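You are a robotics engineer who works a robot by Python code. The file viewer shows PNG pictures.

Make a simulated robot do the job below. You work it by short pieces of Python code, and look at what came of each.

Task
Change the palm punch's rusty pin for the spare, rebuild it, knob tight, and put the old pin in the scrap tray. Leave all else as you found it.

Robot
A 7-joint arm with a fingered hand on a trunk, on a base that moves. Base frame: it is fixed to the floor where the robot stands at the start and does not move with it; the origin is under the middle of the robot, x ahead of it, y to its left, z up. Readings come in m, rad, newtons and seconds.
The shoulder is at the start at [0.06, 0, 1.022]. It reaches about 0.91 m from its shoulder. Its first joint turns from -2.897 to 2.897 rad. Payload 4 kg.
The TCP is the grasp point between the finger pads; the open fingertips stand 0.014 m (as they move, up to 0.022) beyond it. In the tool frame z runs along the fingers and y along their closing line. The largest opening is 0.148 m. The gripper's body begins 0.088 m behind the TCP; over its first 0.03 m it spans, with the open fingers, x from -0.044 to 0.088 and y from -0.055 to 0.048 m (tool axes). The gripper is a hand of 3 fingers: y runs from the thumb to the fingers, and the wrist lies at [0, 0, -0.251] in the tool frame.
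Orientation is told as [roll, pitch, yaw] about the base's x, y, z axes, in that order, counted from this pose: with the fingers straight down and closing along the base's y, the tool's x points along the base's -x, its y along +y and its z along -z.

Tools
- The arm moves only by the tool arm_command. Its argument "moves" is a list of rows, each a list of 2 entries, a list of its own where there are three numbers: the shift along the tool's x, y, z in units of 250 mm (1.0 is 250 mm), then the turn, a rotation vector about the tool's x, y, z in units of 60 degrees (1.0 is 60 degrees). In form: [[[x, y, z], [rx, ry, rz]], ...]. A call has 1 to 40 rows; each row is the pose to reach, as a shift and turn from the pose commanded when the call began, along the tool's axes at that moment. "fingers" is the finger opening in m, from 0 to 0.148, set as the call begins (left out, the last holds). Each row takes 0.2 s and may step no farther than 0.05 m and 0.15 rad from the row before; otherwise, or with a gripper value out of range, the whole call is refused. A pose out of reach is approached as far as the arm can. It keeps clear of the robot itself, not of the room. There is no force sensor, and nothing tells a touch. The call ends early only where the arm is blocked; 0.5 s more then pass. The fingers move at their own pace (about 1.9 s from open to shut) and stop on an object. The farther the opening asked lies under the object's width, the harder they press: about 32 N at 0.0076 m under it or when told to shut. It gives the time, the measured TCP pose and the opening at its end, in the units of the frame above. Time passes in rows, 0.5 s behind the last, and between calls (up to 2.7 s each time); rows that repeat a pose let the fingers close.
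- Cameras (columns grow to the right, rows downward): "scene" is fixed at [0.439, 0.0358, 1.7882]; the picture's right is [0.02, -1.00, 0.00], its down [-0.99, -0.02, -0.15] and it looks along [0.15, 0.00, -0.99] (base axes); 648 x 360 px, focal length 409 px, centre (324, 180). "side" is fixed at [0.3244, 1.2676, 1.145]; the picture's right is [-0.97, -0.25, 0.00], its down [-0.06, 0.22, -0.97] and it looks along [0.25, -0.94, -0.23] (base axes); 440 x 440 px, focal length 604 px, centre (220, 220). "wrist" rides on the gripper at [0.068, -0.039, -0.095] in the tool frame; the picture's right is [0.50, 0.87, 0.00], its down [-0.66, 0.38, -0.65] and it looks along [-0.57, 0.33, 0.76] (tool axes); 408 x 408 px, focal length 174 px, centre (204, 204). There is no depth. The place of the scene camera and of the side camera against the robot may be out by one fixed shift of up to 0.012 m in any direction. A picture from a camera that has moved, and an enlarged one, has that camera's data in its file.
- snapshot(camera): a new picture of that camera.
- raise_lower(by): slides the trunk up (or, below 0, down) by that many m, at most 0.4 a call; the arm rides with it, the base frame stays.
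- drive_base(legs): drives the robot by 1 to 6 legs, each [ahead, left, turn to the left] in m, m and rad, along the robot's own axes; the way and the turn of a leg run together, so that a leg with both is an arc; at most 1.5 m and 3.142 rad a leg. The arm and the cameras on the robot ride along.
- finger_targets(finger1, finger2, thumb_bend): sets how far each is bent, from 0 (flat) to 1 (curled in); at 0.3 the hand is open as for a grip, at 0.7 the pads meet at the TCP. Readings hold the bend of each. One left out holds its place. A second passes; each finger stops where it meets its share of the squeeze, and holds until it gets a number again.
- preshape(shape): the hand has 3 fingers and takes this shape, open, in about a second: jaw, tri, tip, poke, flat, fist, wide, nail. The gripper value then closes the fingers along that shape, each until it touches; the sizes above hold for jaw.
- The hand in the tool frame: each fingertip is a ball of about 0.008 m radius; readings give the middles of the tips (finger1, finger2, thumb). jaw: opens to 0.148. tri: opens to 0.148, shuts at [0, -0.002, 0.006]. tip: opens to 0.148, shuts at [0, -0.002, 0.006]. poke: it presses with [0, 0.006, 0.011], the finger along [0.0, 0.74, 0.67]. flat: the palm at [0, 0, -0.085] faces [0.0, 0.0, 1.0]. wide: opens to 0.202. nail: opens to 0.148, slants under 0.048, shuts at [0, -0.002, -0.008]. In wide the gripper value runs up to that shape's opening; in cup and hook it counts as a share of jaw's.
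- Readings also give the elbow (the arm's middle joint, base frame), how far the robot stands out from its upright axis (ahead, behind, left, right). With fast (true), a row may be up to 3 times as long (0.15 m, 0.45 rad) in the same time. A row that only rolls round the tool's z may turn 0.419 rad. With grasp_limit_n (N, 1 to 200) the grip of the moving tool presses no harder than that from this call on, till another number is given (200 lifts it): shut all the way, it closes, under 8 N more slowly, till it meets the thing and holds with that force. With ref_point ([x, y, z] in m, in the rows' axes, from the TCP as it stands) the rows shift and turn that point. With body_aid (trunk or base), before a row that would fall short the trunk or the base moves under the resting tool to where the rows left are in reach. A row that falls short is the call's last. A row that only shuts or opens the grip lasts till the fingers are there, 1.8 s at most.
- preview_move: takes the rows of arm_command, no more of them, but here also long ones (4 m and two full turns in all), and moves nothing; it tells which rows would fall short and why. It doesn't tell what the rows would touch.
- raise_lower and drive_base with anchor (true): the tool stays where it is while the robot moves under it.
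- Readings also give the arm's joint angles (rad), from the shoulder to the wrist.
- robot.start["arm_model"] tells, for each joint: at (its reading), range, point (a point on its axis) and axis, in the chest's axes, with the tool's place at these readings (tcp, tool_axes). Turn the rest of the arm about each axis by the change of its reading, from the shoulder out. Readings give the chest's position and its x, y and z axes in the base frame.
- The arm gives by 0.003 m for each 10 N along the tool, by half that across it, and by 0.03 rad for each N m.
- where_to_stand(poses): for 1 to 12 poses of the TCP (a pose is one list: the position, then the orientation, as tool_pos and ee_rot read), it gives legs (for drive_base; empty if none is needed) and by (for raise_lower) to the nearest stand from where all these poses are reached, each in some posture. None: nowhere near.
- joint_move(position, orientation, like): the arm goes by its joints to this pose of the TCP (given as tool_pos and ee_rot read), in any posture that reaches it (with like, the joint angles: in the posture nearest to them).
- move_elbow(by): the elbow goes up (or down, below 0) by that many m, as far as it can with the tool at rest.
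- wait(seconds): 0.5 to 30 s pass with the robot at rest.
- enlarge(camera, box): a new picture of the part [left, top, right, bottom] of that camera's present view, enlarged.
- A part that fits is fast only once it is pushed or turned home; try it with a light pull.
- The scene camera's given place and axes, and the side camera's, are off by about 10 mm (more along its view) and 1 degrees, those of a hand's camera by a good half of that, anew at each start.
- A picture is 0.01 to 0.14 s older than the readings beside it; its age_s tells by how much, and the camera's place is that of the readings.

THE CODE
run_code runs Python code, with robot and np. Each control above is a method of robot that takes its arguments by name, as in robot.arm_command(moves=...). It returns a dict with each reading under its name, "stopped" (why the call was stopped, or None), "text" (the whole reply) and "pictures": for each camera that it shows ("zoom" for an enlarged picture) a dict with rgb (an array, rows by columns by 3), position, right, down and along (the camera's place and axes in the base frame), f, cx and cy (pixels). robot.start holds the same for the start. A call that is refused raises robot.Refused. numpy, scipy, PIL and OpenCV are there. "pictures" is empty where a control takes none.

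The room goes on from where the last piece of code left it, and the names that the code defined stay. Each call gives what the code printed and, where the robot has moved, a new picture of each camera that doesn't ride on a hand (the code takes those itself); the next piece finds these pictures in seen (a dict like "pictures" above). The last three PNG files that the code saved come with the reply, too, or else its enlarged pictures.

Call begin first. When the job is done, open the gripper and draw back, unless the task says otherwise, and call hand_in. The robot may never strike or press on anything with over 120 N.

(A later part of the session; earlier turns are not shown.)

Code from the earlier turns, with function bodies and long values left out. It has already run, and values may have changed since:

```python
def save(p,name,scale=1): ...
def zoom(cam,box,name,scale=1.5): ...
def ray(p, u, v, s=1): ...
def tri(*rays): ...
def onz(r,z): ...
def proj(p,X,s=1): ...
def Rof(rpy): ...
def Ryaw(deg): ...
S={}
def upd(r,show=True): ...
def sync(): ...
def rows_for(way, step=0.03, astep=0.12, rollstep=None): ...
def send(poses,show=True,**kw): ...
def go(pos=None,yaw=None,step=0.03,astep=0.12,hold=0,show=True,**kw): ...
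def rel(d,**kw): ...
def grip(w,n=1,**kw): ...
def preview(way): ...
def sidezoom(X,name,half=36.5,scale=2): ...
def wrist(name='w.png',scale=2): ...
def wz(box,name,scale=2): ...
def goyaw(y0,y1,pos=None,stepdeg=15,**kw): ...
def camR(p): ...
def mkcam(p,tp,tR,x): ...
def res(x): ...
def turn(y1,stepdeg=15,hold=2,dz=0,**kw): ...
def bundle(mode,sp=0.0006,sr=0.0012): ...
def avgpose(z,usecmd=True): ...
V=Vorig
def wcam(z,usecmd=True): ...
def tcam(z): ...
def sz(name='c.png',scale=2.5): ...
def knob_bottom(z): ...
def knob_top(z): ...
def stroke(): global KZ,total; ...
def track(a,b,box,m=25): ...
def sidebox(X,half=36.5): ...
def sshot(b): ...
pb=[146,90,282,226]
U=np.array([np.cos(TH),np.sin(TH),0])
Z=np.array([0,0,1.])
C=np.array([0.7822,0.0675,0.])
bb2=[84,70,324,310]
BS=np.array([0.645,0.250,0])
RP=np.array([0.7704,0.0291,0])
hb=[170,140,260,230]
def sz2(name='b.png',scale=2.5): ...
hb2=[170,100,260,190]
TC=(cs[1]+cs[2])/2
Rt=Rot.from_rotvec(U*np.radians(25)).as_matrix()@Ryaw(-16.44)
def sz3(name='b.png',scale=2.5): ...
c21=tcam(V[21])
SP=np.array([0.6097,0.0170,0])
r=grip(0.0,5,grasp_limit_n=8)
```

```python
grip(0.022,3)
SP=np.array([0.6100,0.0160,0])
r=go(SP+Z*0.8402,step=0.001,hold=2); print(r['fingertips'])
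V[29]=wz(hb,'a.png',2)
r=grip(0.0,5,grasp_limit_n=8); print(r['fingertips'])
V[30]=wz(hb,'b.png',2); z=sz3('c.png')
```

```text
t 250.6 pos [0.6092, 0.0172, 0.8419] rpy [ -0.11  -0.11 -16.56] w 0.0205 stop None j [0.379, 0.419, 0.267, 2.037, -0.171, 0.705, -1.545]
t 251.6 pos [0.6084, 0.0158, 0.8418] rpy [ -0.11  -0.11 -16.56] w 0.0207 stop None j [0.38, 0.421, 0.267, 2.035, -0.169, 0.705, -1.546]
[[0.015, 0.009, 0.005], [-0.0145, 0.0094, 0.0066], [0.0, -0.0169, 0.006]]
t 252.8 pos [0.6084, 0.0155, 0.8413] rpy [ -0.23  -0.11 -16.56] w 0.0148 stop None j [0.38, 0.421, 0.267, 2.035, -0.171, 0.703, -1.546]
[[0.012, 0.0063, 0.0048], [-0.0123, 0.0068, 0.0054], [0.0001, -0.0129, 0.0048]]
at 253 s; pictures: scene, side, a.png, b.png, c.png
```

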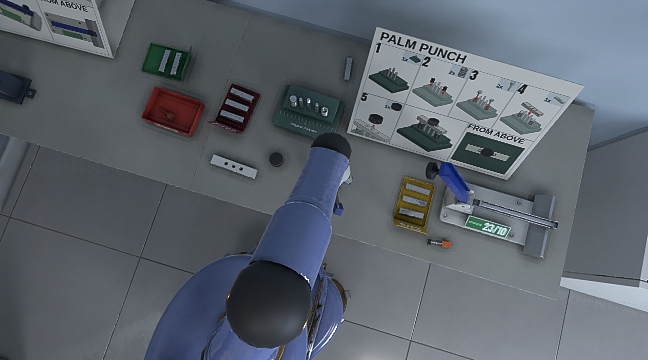

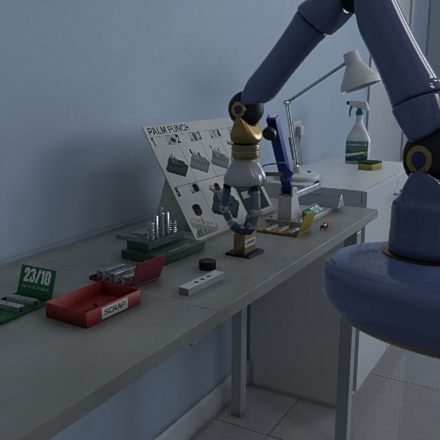

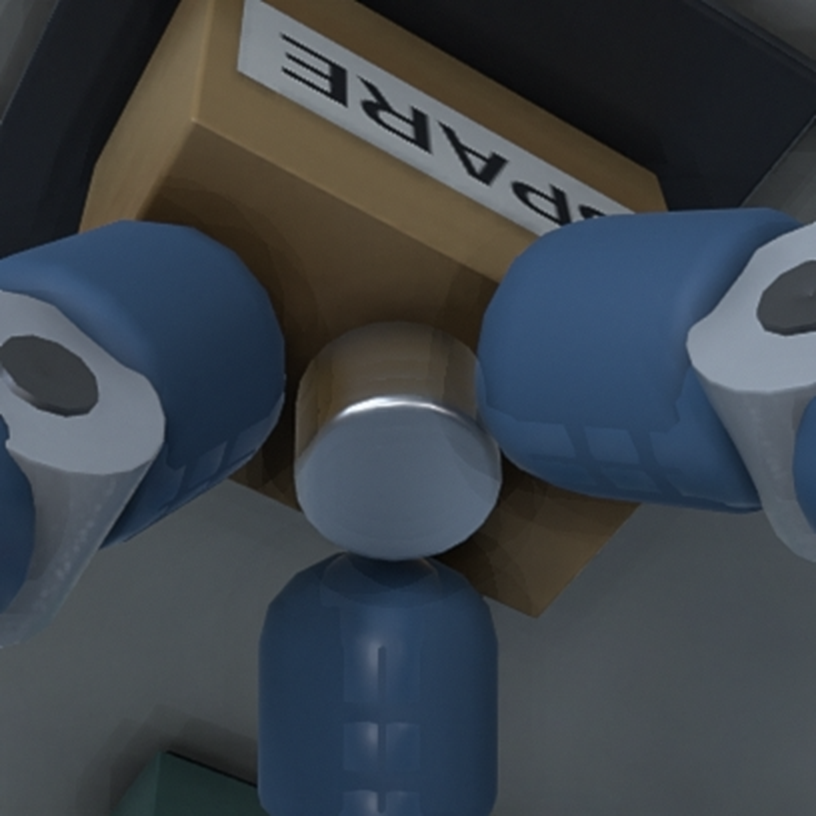

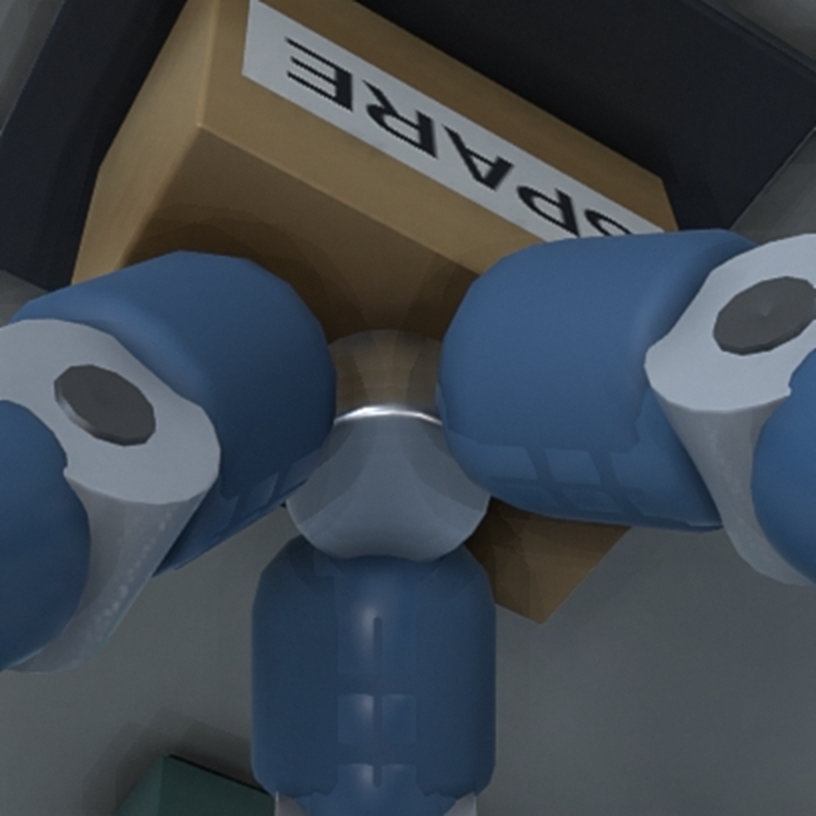

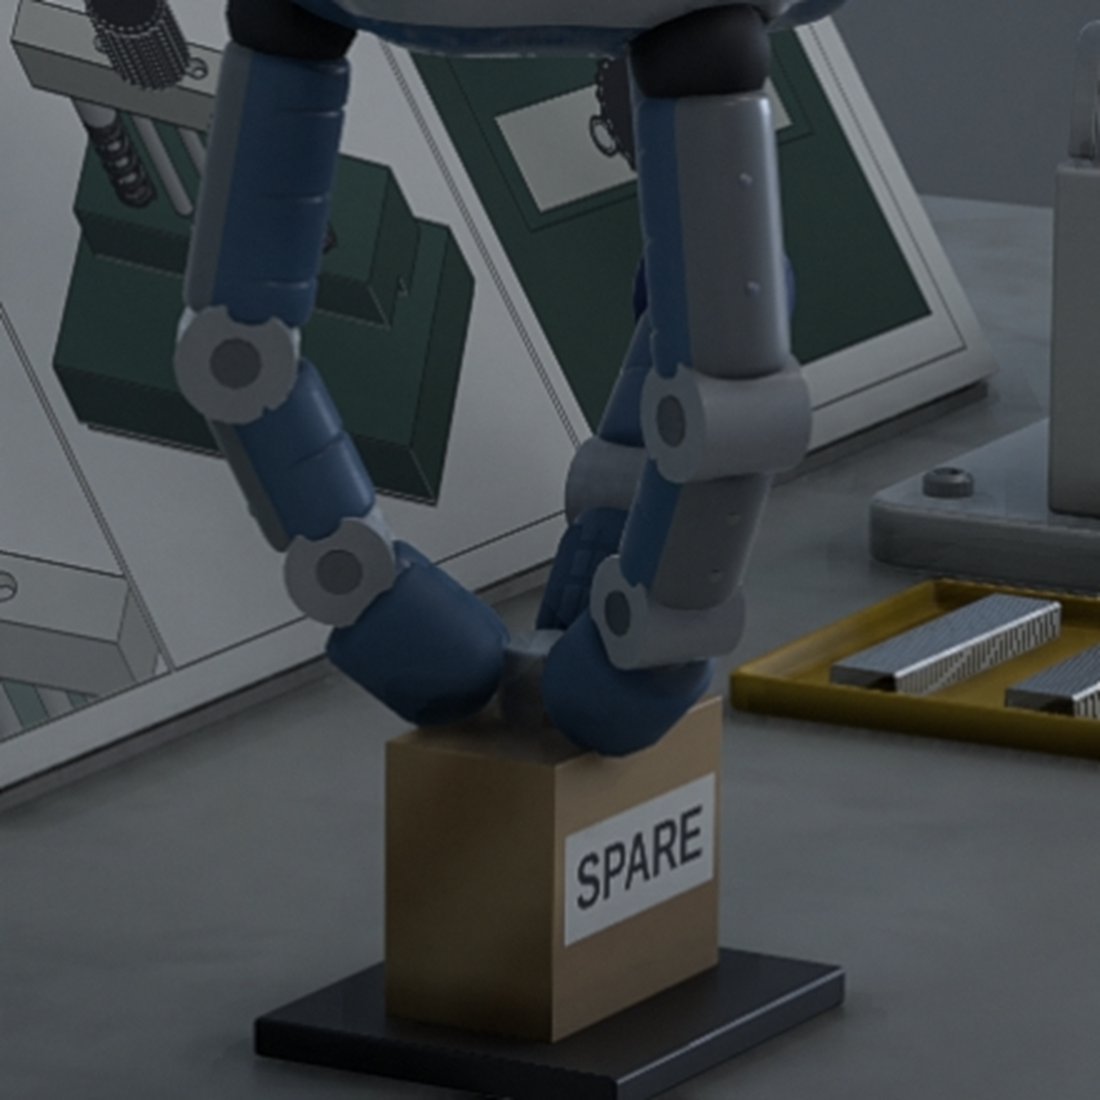

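```python
r=rel(Z*0.022,step=0.002,hold=2); print(r['fingertips'])
a=wz(hb,'a.png',2)
upd(robot.wait(seconds=3)); b=wz(hb,'a.png',2); print(track(a,b,(165,190,225,280),10), track(V[30],b,(165,190,225,280),10))
z=sz3('c.png')
```

```text
t 255.5 pos [0.6089, 0.0179, 0.8629] rpy [ -0.11  -0.11 -16.56] w 0.0157 stop None j [0.391, 0.379, 0.279, 2.021, -0.152, 0.759, -1.562]
[[0.012, 0.0063, 0.0048], [-0.0123, 0.0068, 0.0054], [0.0001, -0.0129, 0.0048]]
t 258.5 pos [0.6089, 0.0179, 0.8629] rpy [ -0.11  -0.11 -16.56] w 0.0157 stop None j [0.391, 0.379, 0.279, 2.021, -0.152, 0.759, -1.562]
[0.042  0.0055 0.9997] [-0.6656 -0.7378  0.986 ]
at 259 s; pictures: scene, side, a.png, c.png
```

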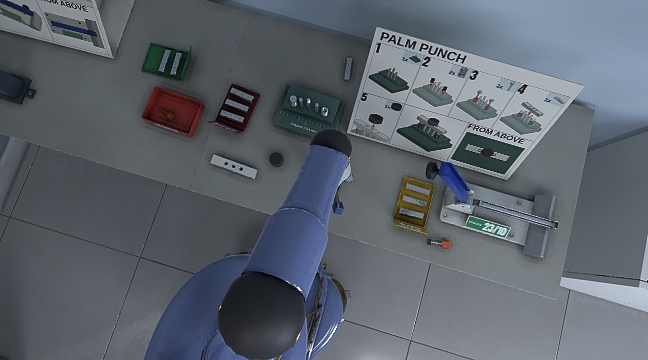

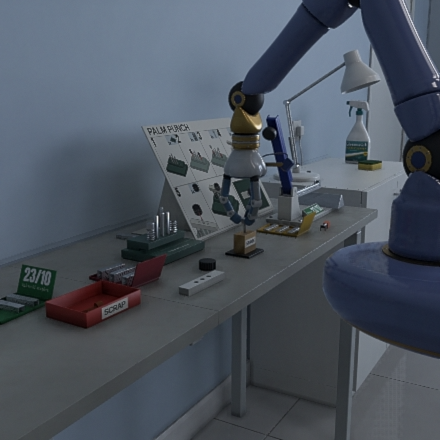

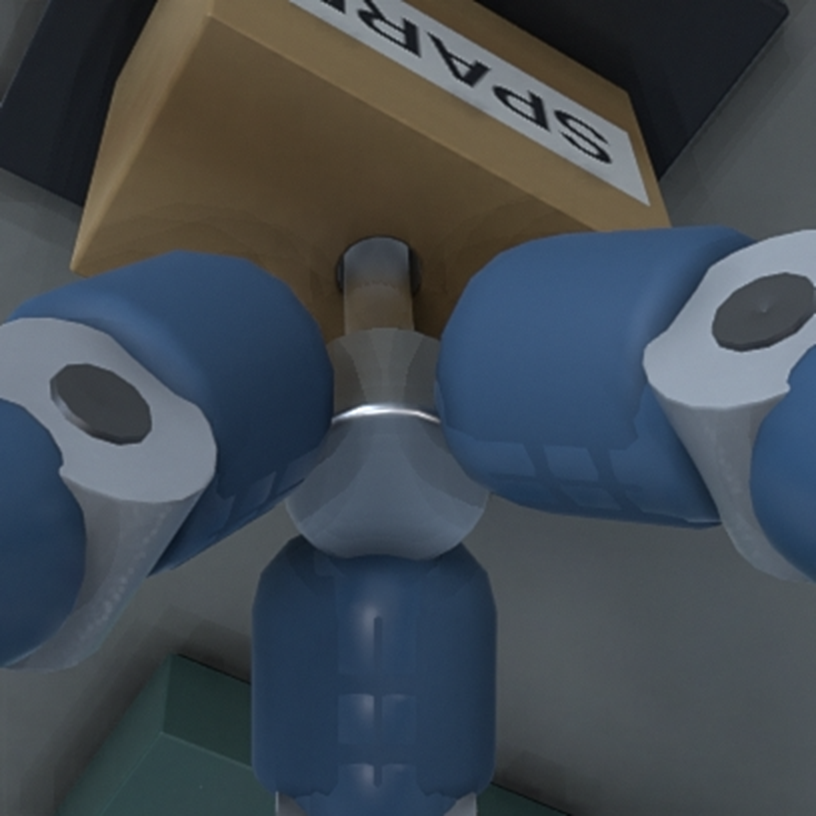

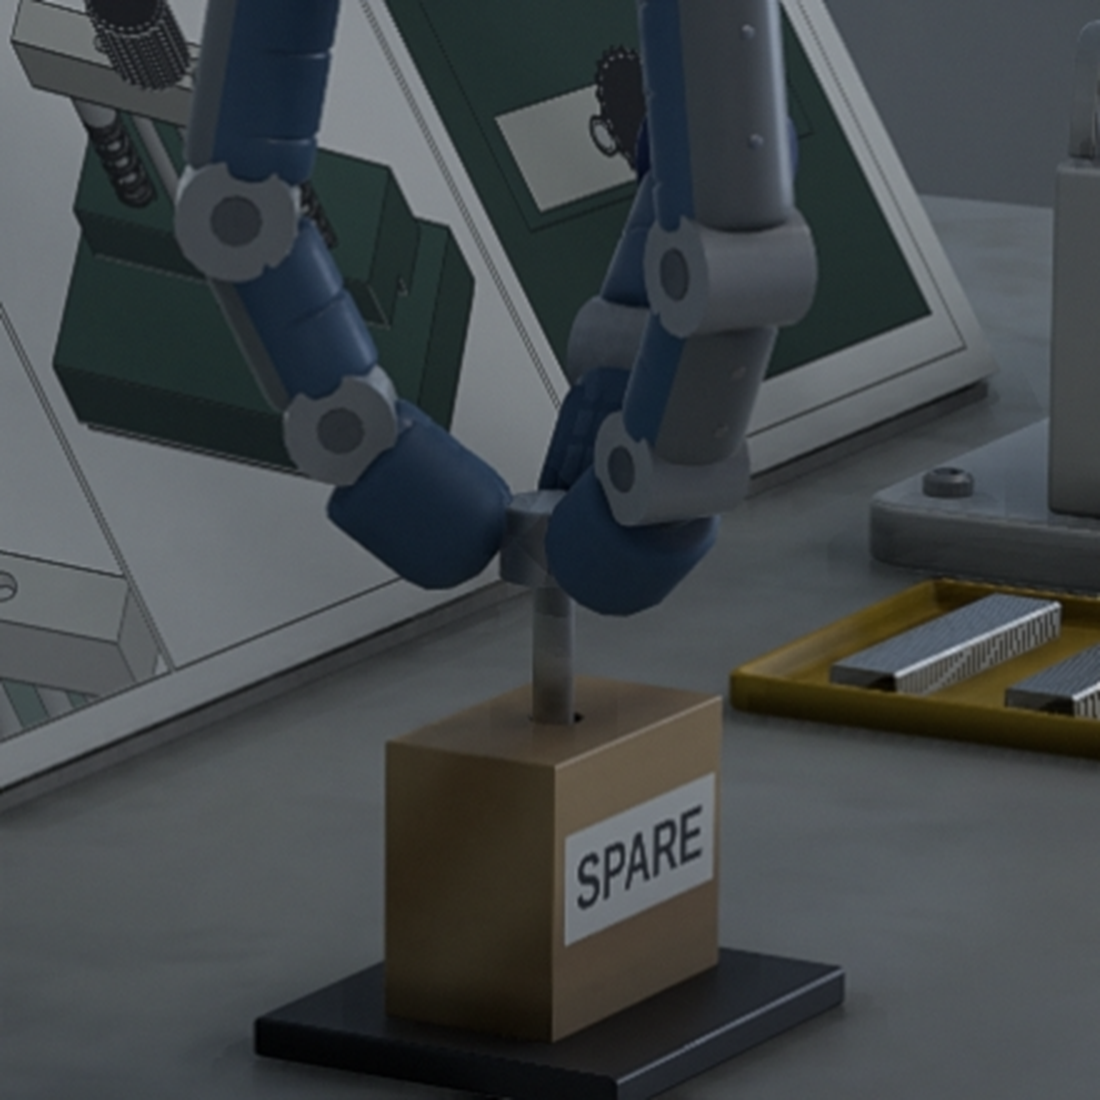

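```python
r=rel(Z*0.024,step=0.003,hold=1)
r=go(SP+Z*0.955,step=0.012)
r=go(RP+Z*0.955,step=0.015)
r=go(RP+Z*0.915,step=0.008)
r=go(RP+Z*0.908,step=0.003,hold=2); print(r['fingertips'])
V[31]=wz(hb2,'a.png',2.5); ZS2=sz2('b.png')
```

```text
t 260.5 pos [0.6088, 0.016, 0.8867] rpy [ -0.23  -0.11 -16.56] w 0.0157 stop None j [0.403, 0.332, 0.29, 1.995, -0.131, 0.827, -1.581]
t 262.2 pos [0.6092, 0.0153, 0.9553] rpy [ -0.11  -0.11 -16.56] w 0.0157 stop None j [0.422, 0.225, 0.304, 1.902, -0.08, 1.023, -1.625]
t 264.8 pos [0.769, 0.0285, 0.9548] rpy [ -0.23  -0.06 -16.62] w 0.0145 stop None j [0.194, 0.66, 0.302, 1.236, -0.195, 1.272, -1.436]
t 266.2 pos [0.7695, 0.0303, 0.9158] rpy [ -0.23  -0.11 -16.56] w 0.0138 stop None j [0.194, 0.693, 0.293, 1.309, -0.206, 1.168, -1.426]
t 267.4 pos [0.7702, 0.0297, 0.9077] rpy [ -0.11  -0.11 -16.56] w 0.0143 stop None j [0.194, 0.7, 0.293, 1.316, -0.208, 1.152, -1.422]
[[0.0117, 0.0059, 0.0047], [-0.0125, 0.0071, 0.0045], [0.0001, -0.0129, 0.0048]]
at 267 s; pictures: scene, side, a.png, b.png
```

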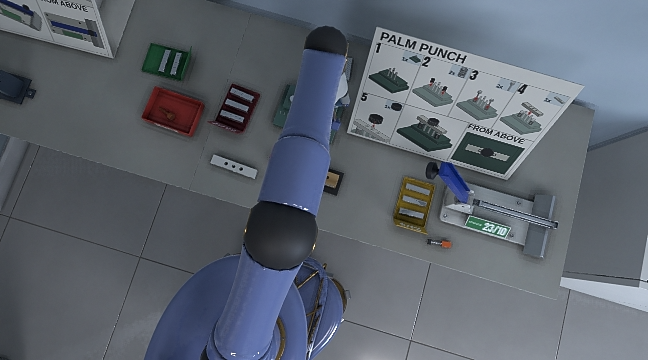

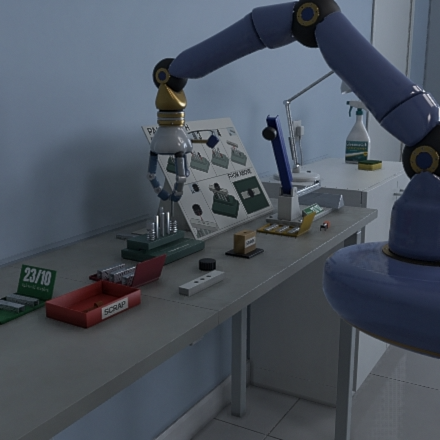

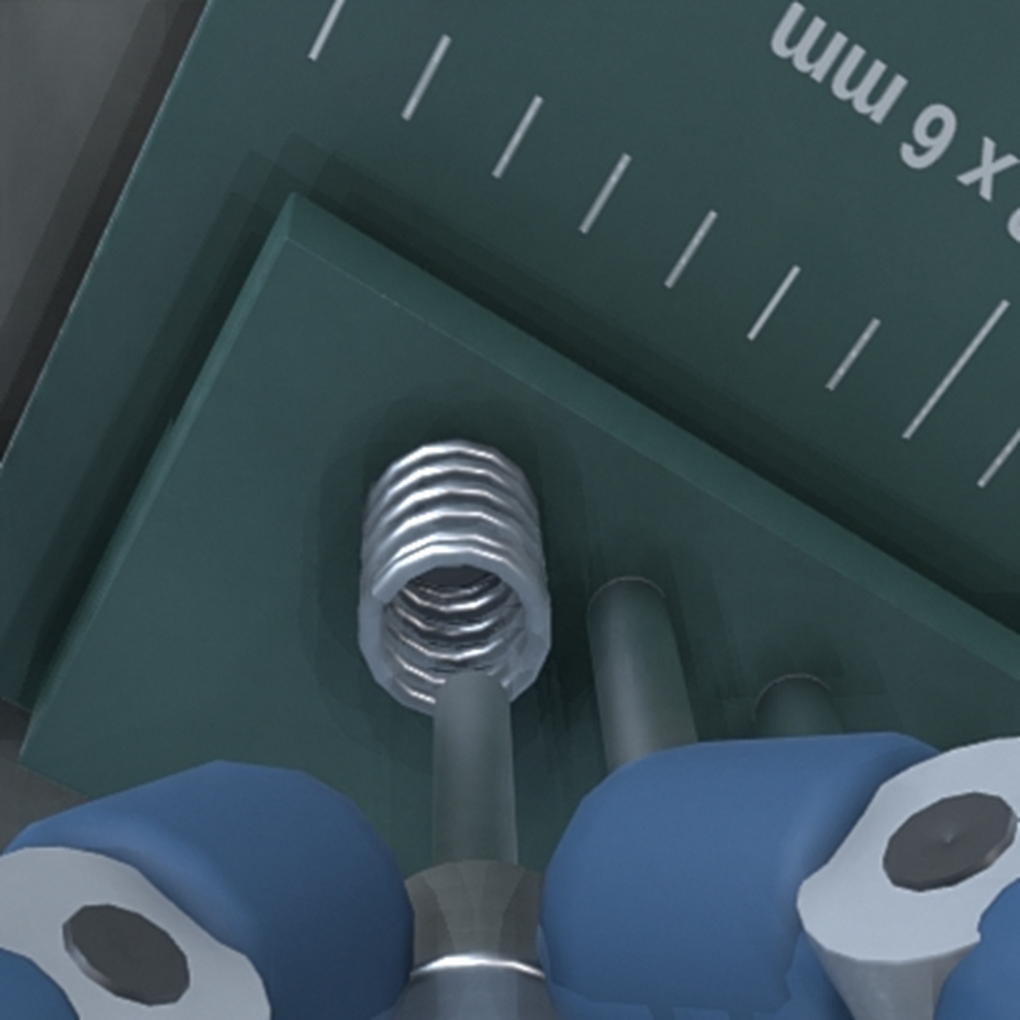

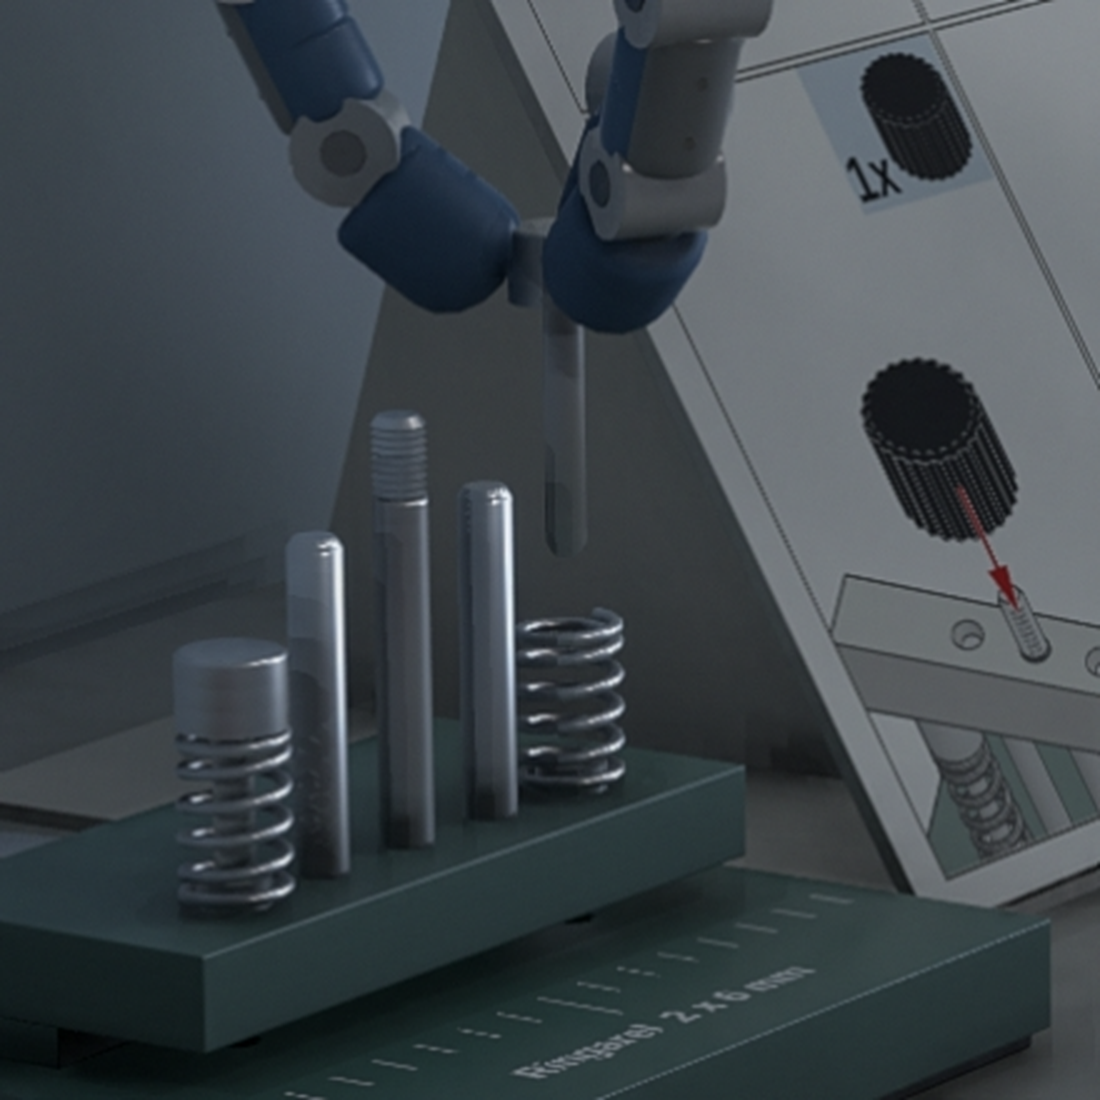

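```python
c=wcam(V[31]); print('spring top',onz(ray(c,455,633,2.5),0.8455),'tip',onz(ray(c,472,703,2.5),0.858))
RP2=RP+np.array([0.0001,-0.0010,0])
go(RP2+Z*0.906,hold=1)
r=go(RP2+Z*0.880,step=0.003,hold=2)
V[32]=wz([170,110,260,200],'a.png',2.5); z=sz2('b.png')
```

```text
spring top [0.7704 0.0297 0.8455] tip [0.7702 0.0309 0.858 ]
t 267.9 pos [0.7703, 0.0272, 0.9054] rpy [ -0.11  -0.11 -16.56] w 0.0144 stop None j [0.194, 0.705, 0.291, 1.318, -0.209, 1.147, -1.424]
t 270.2 pos [0.7701, 0.0284, 0.8796] rpy [ -0.11  -0.11 -16.56] w 0.0144 stop None j [0.194, 0.733, 0.286, 1.347, -0.218, 1.089, -1.417]
at 270 s; pictures: scene, side, a.png, b.png
```

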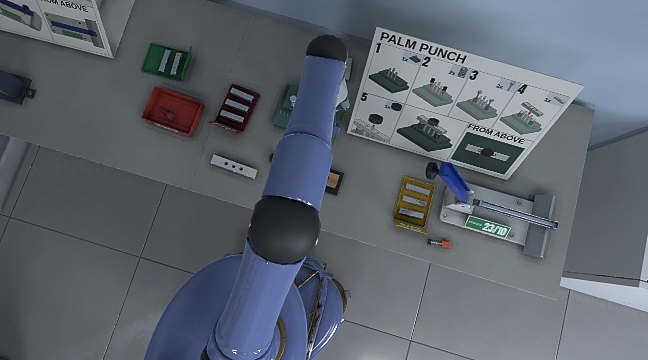

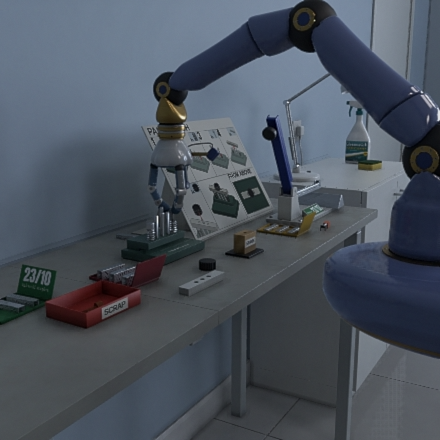

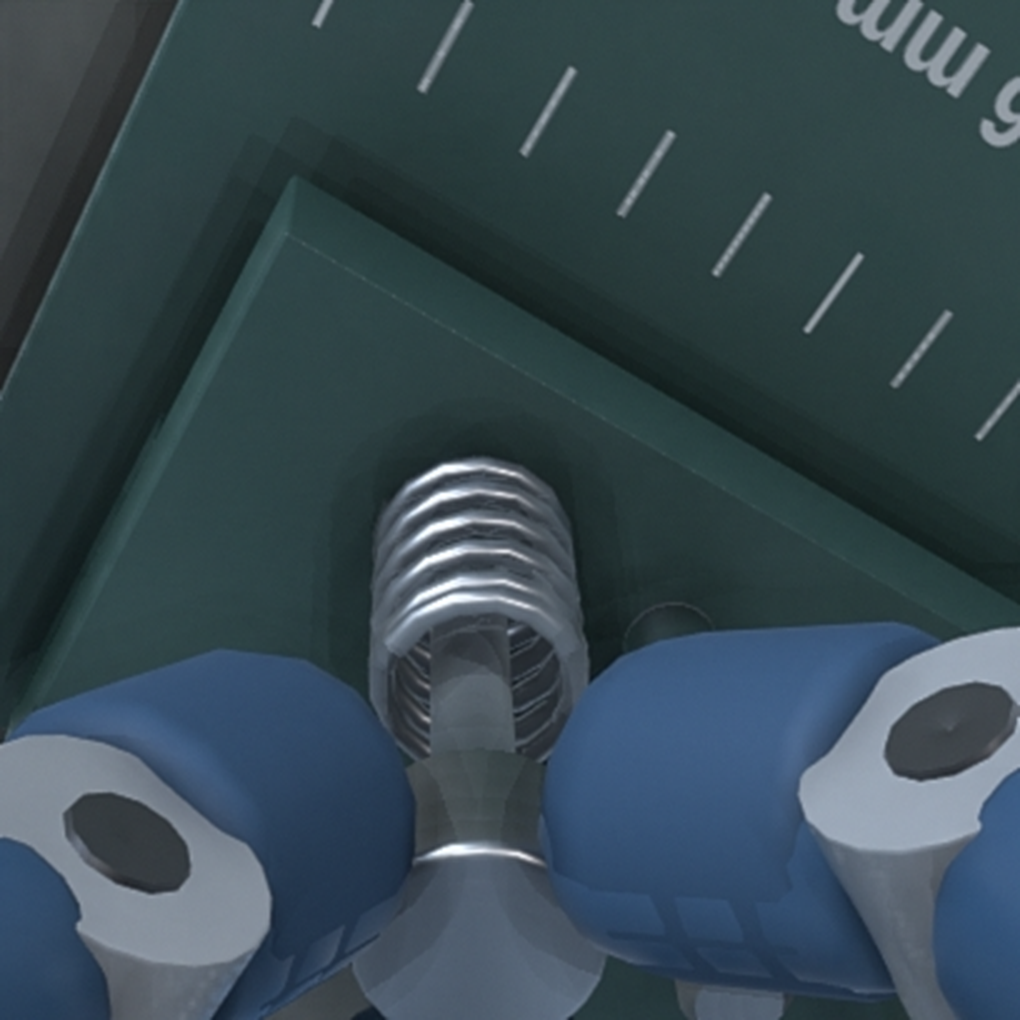

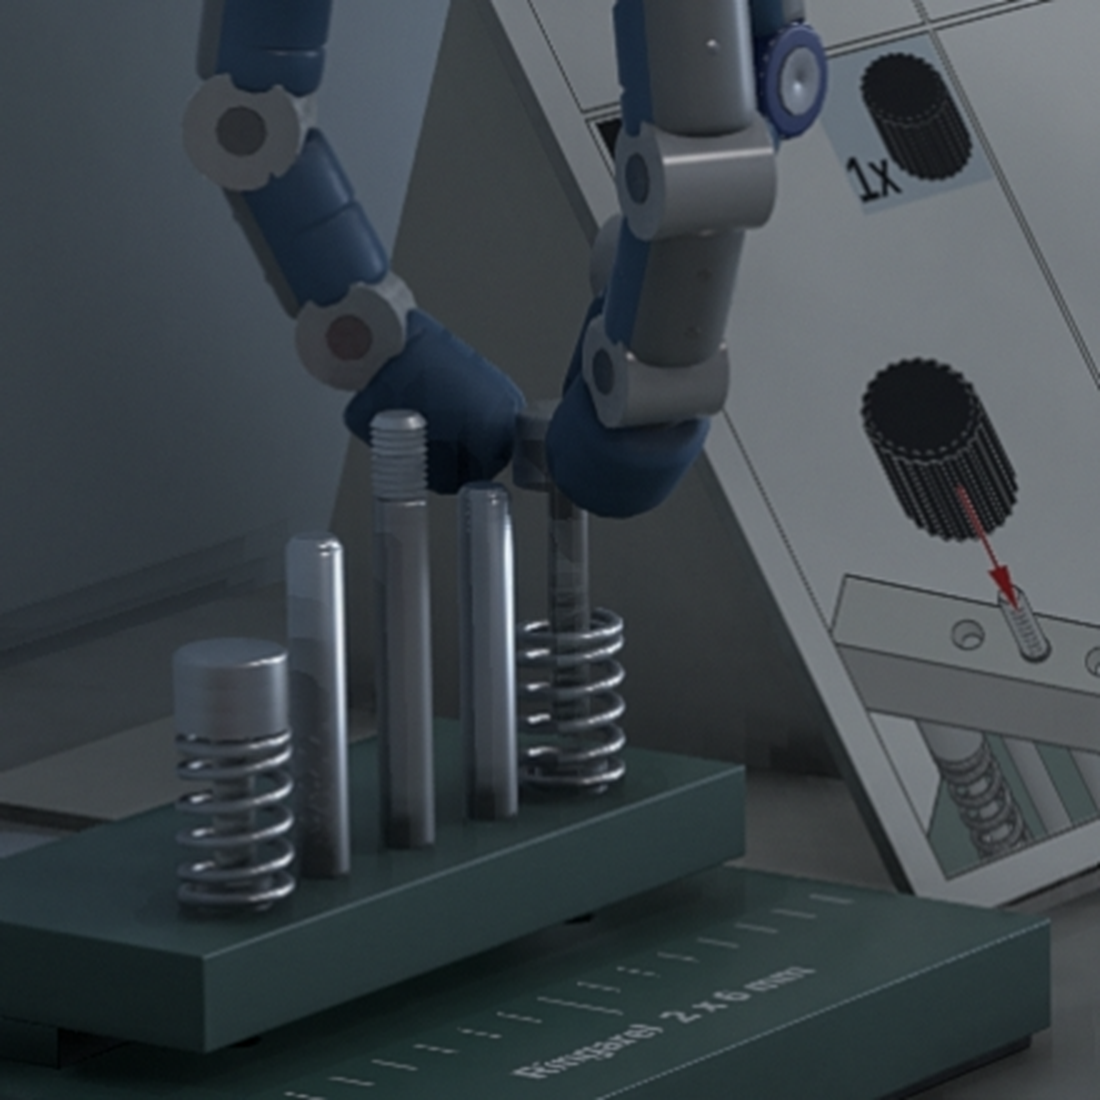

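```python
RP2=RP+np.array([0.0001,-0.0007,0])
ref=wz(hb,'a.png',2)
for zc in (0.877,0.874,0.871,0.867):
    go(RP2+Z*zc,step=0.001,hold=1,show=False); q=wz(hb,'a.png',2); t=track(ref,q,(170,185,220,275),12); print(zc,S['p'],t)
    if abs(t[0])>3 or abs(t[1])>3: break
z=sz2('b.png')
```

```text
0.877 [0.7718 0.0287 0.8761] [-0.0251  0.0062  0.9995]
0.874 [0.7699 0.0288 0.8735] [-0.022   0.0102  0.9994]
0.871 [0.7704 0.0284 0.8711] [-0.0464 -0.0963  0.9979]
0.867 [0.7691 0.0299 0.8682] [-0.027   0.0166  0.9989]
at 274 s; pictures: scene, side, a.png, b.png
```

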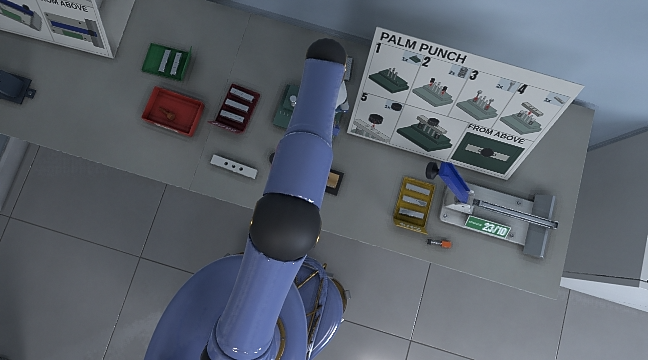

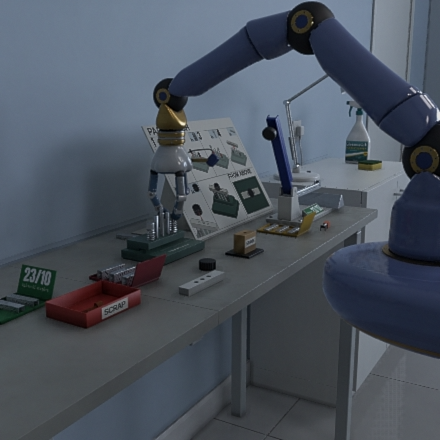

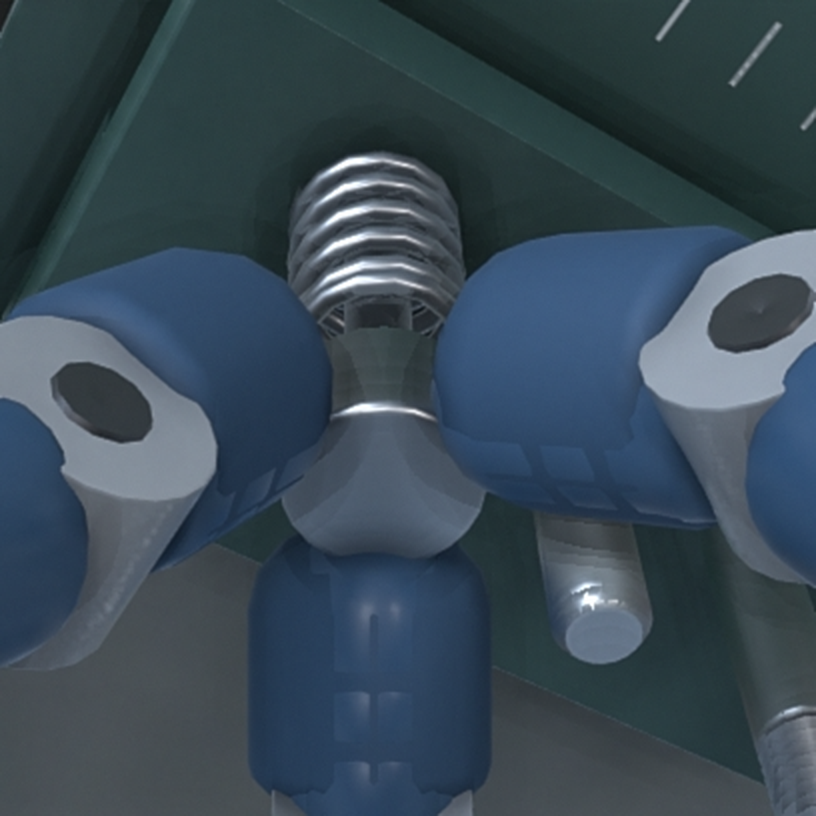

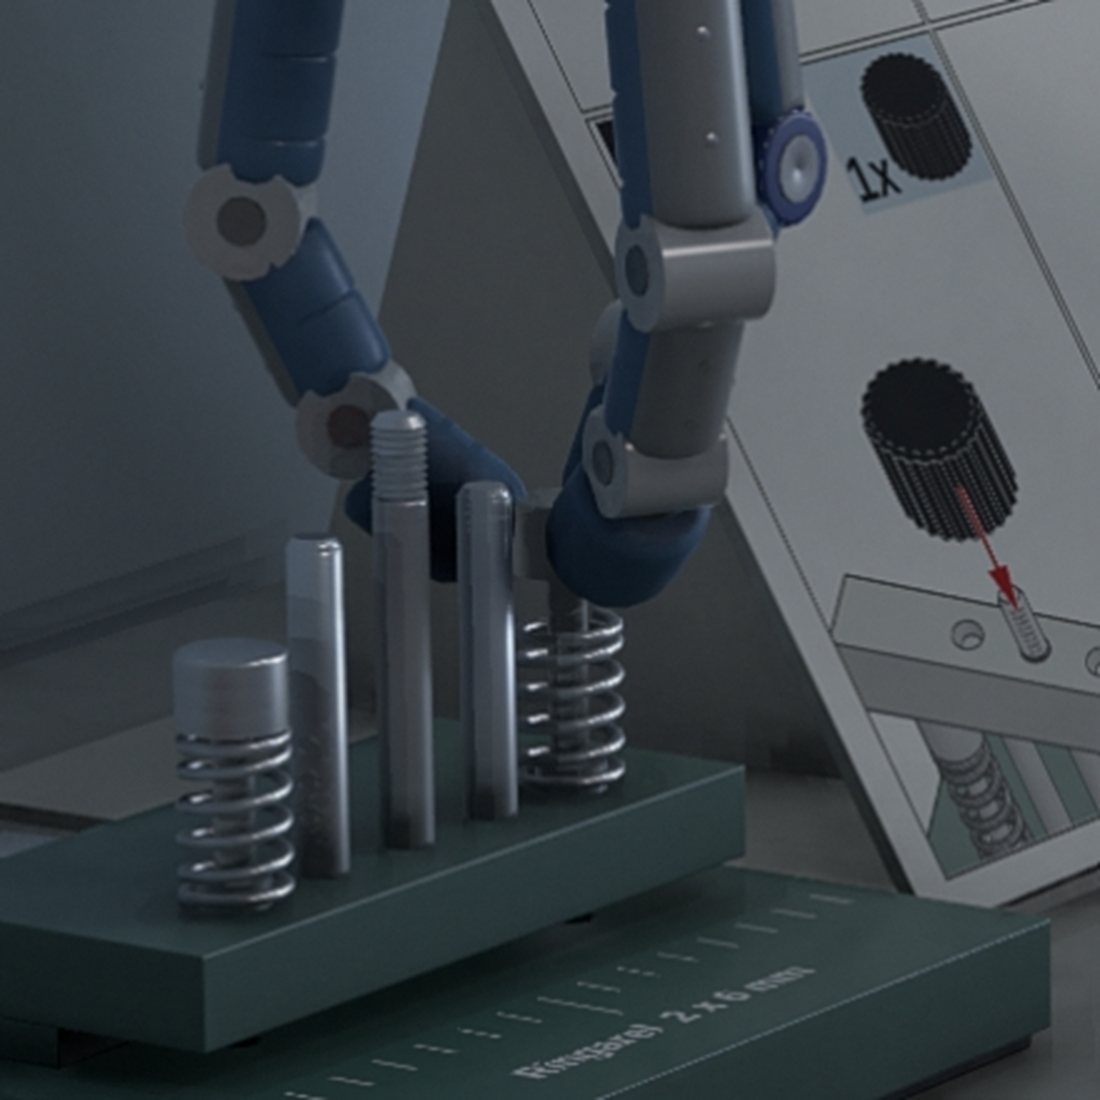

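```python
go(RP2+Z*0.8608,step=0.001,hold=1); q=wz(hb,'a.png',2); print(track(ref,q,(170,185,220,275),12))
grip(0.032,5)
go(RP+Z*0.905,step=0.006,hold=1,fingers=0.032)
grip(0.05,3)
V[33]=wz(pb,'a.png',2.5); z=sz2('b.png')
```

```text
t 276.2 pos [0.7722, 0.0296, 0.8611] rpy [ -0.11  -0.11 -16.56] w 0.0145 stop None j [0.19, 0.759, 0.281, 1.363, -0.225, 1.047, -1.414]
[1.2942 0.7868 0.9922]
t 278.2 pos [0.7722, 0.0296, 0.861] rpy [ -0.11  -0.11 -16.56] w 0.0333 stop None j [0.19, 0.759, 0.281, 1.365, -0.225, 1.047, -1.412]
t 280.2 pos [0.7695, 0.0299, 0.9051] rpy [ -0.11  -0.11 -16.56] w 0.0333 stop None j [0.195, 0.703, 0.293, 1.319, -0.209, 1.145, -1.424]
t 281.4 pos [0.7695, 0.0299, 0.9049] rpy [ -0.11  -0.11 -16.56] w 0.0511 stop None j [0.195, 0.703, 0.293, 1.319, -0.209, 1.145, -1.424]
at 281 s; pictures: scene, side, a.png, b.png
```

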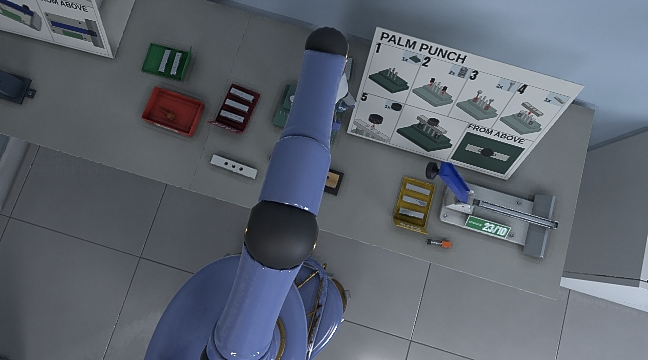

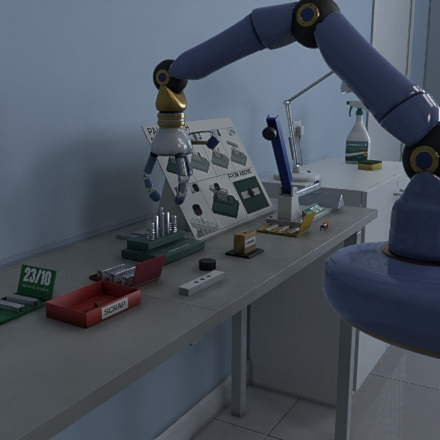

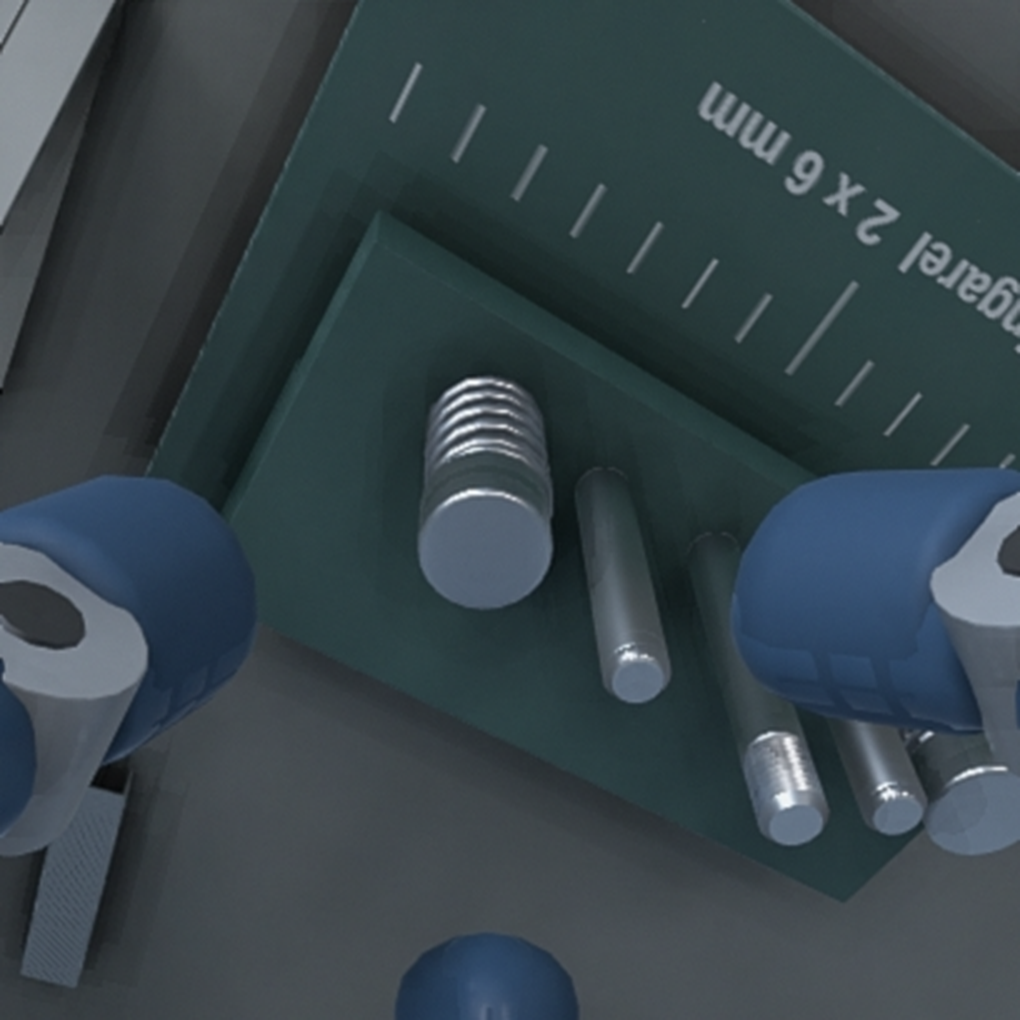

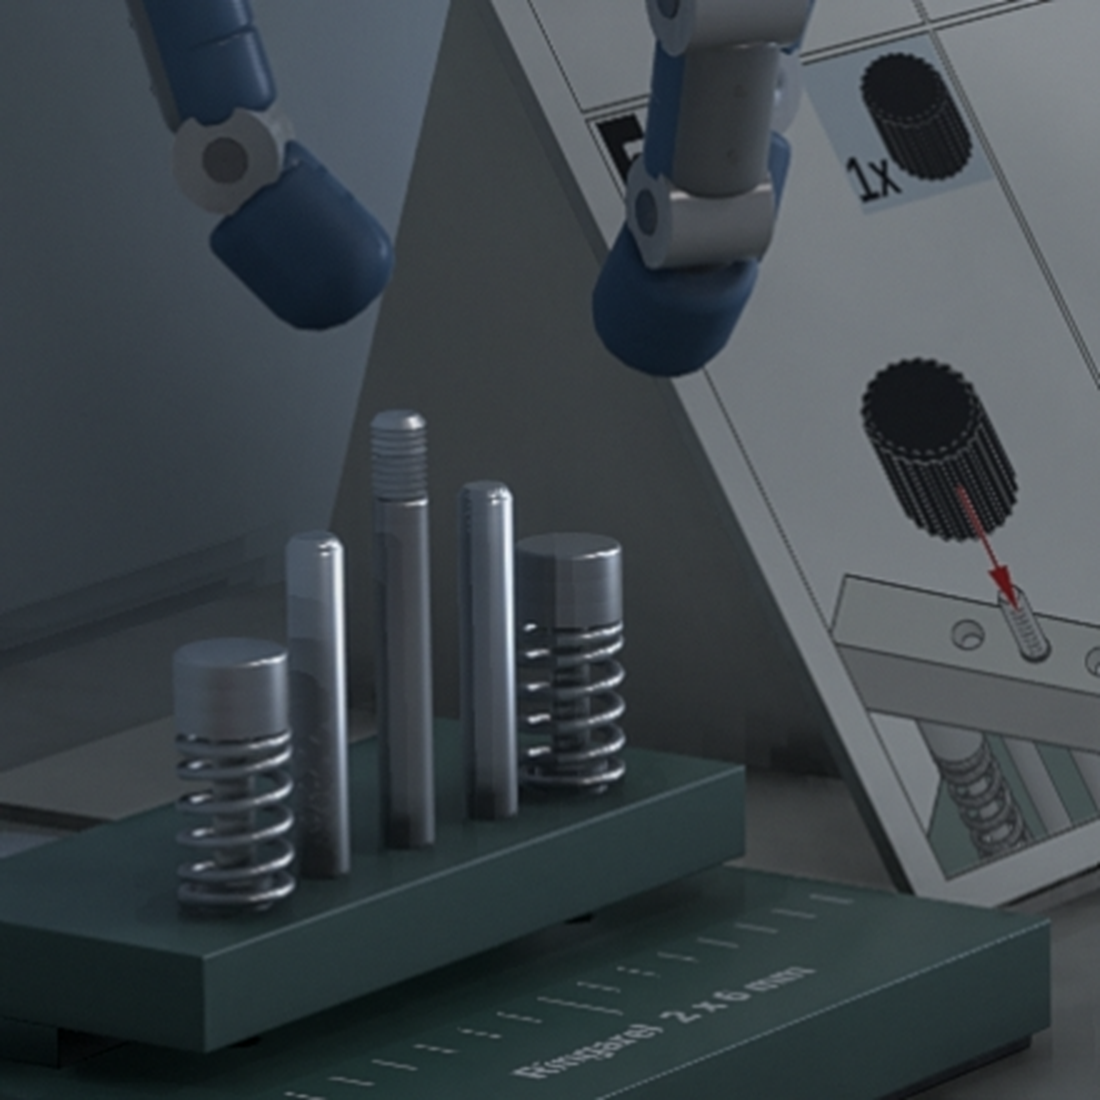

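```python
go(RP+Z*0.93,step=0.012,fingers=0.062)
go(C+U*0.008+Z*0.93,step=0.02)
S['yaw']=-16.44; turn(-106.44,15)
go(C+U*0.008+Z*0.905,step=0.006,hold=2)
V[34]=wz([140,90,276,226],'a.png',2.5)
go(C+U*0.008+Z*0.93,step=0.012)
go(BS+Z*0.93,step=0.025)
go(BS+Z*0.82,step=0.02)
go(BS+Z*0.7965,step=0.006,hold=2)
V[35]=wz(bb2,'b.png',2.5)
```

```text
t 282.5 pos [0.7696, 0.0292, 0.9305] rpy [ -0.11  -0.11 -16.56] w 0.063 stop None j [0.195, 0.677, 0.298, 1.285, -0.201, 1.208, -1.429]
t 283.4 pos [0.7891, 0.0656, 0.9303] rpy [ -0.29  -0.06 -16.56] w 0.063 stop None j [0.117, 0.716, 0.3, 1.218, -0.211, 1.237, -1.36]
t 285.0 pos [0.7895, 0.0659, 0.9298] rpy [  -0.06   -0.11 -106.4 ] w 0.063 stop None j [-0.073, 0.7, -0.026, 1.218, 0.016, 1.225, 0.075]
t 286.7 pos [0.7901, 0.0651, 0.9055] rpy [   0.11   -0.11 -106.4 ] w 0.063 stop None j [-0.073, 0.724, -0.024, 1.253, 0.016, 1.166, 0.072]
t 287.6 pos [0.7912, 0.0662, 0.9292] rpy [   0.11   -0.11 -106.4 ] w 0.063 stop None j [-0.072, 0.7, -0.024, 1.218, 0.014, 1.223, 0.072]
t 290.0 pos [0.6443, 0.2494, 0.9302] rpy [   0.17   -0.17 -106.28] w 0.063 stop None j [-0.393, 0.269, 0.049, 1.916, -0.021, 0.956, 0.476]
t 291.7 pos [0.6445, 0.2506, 0.8193] rpy [   0.     -0.23 -106.28] w 0.063 stop None j [-0.401, 0.476, 0.042, 2.014, -0.035, 0.653, 0.49]
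t 292.9 pos [0.645, 0.2507, 0.7955] rpy [   0.     -0.23 -106.28] w 0.063 stop None j [-0.405, 0.527, 0.038, 2.025, -0.038, 0.592, 0.494]
at 293 s; pictures: scene, side, a.png, b.png
```

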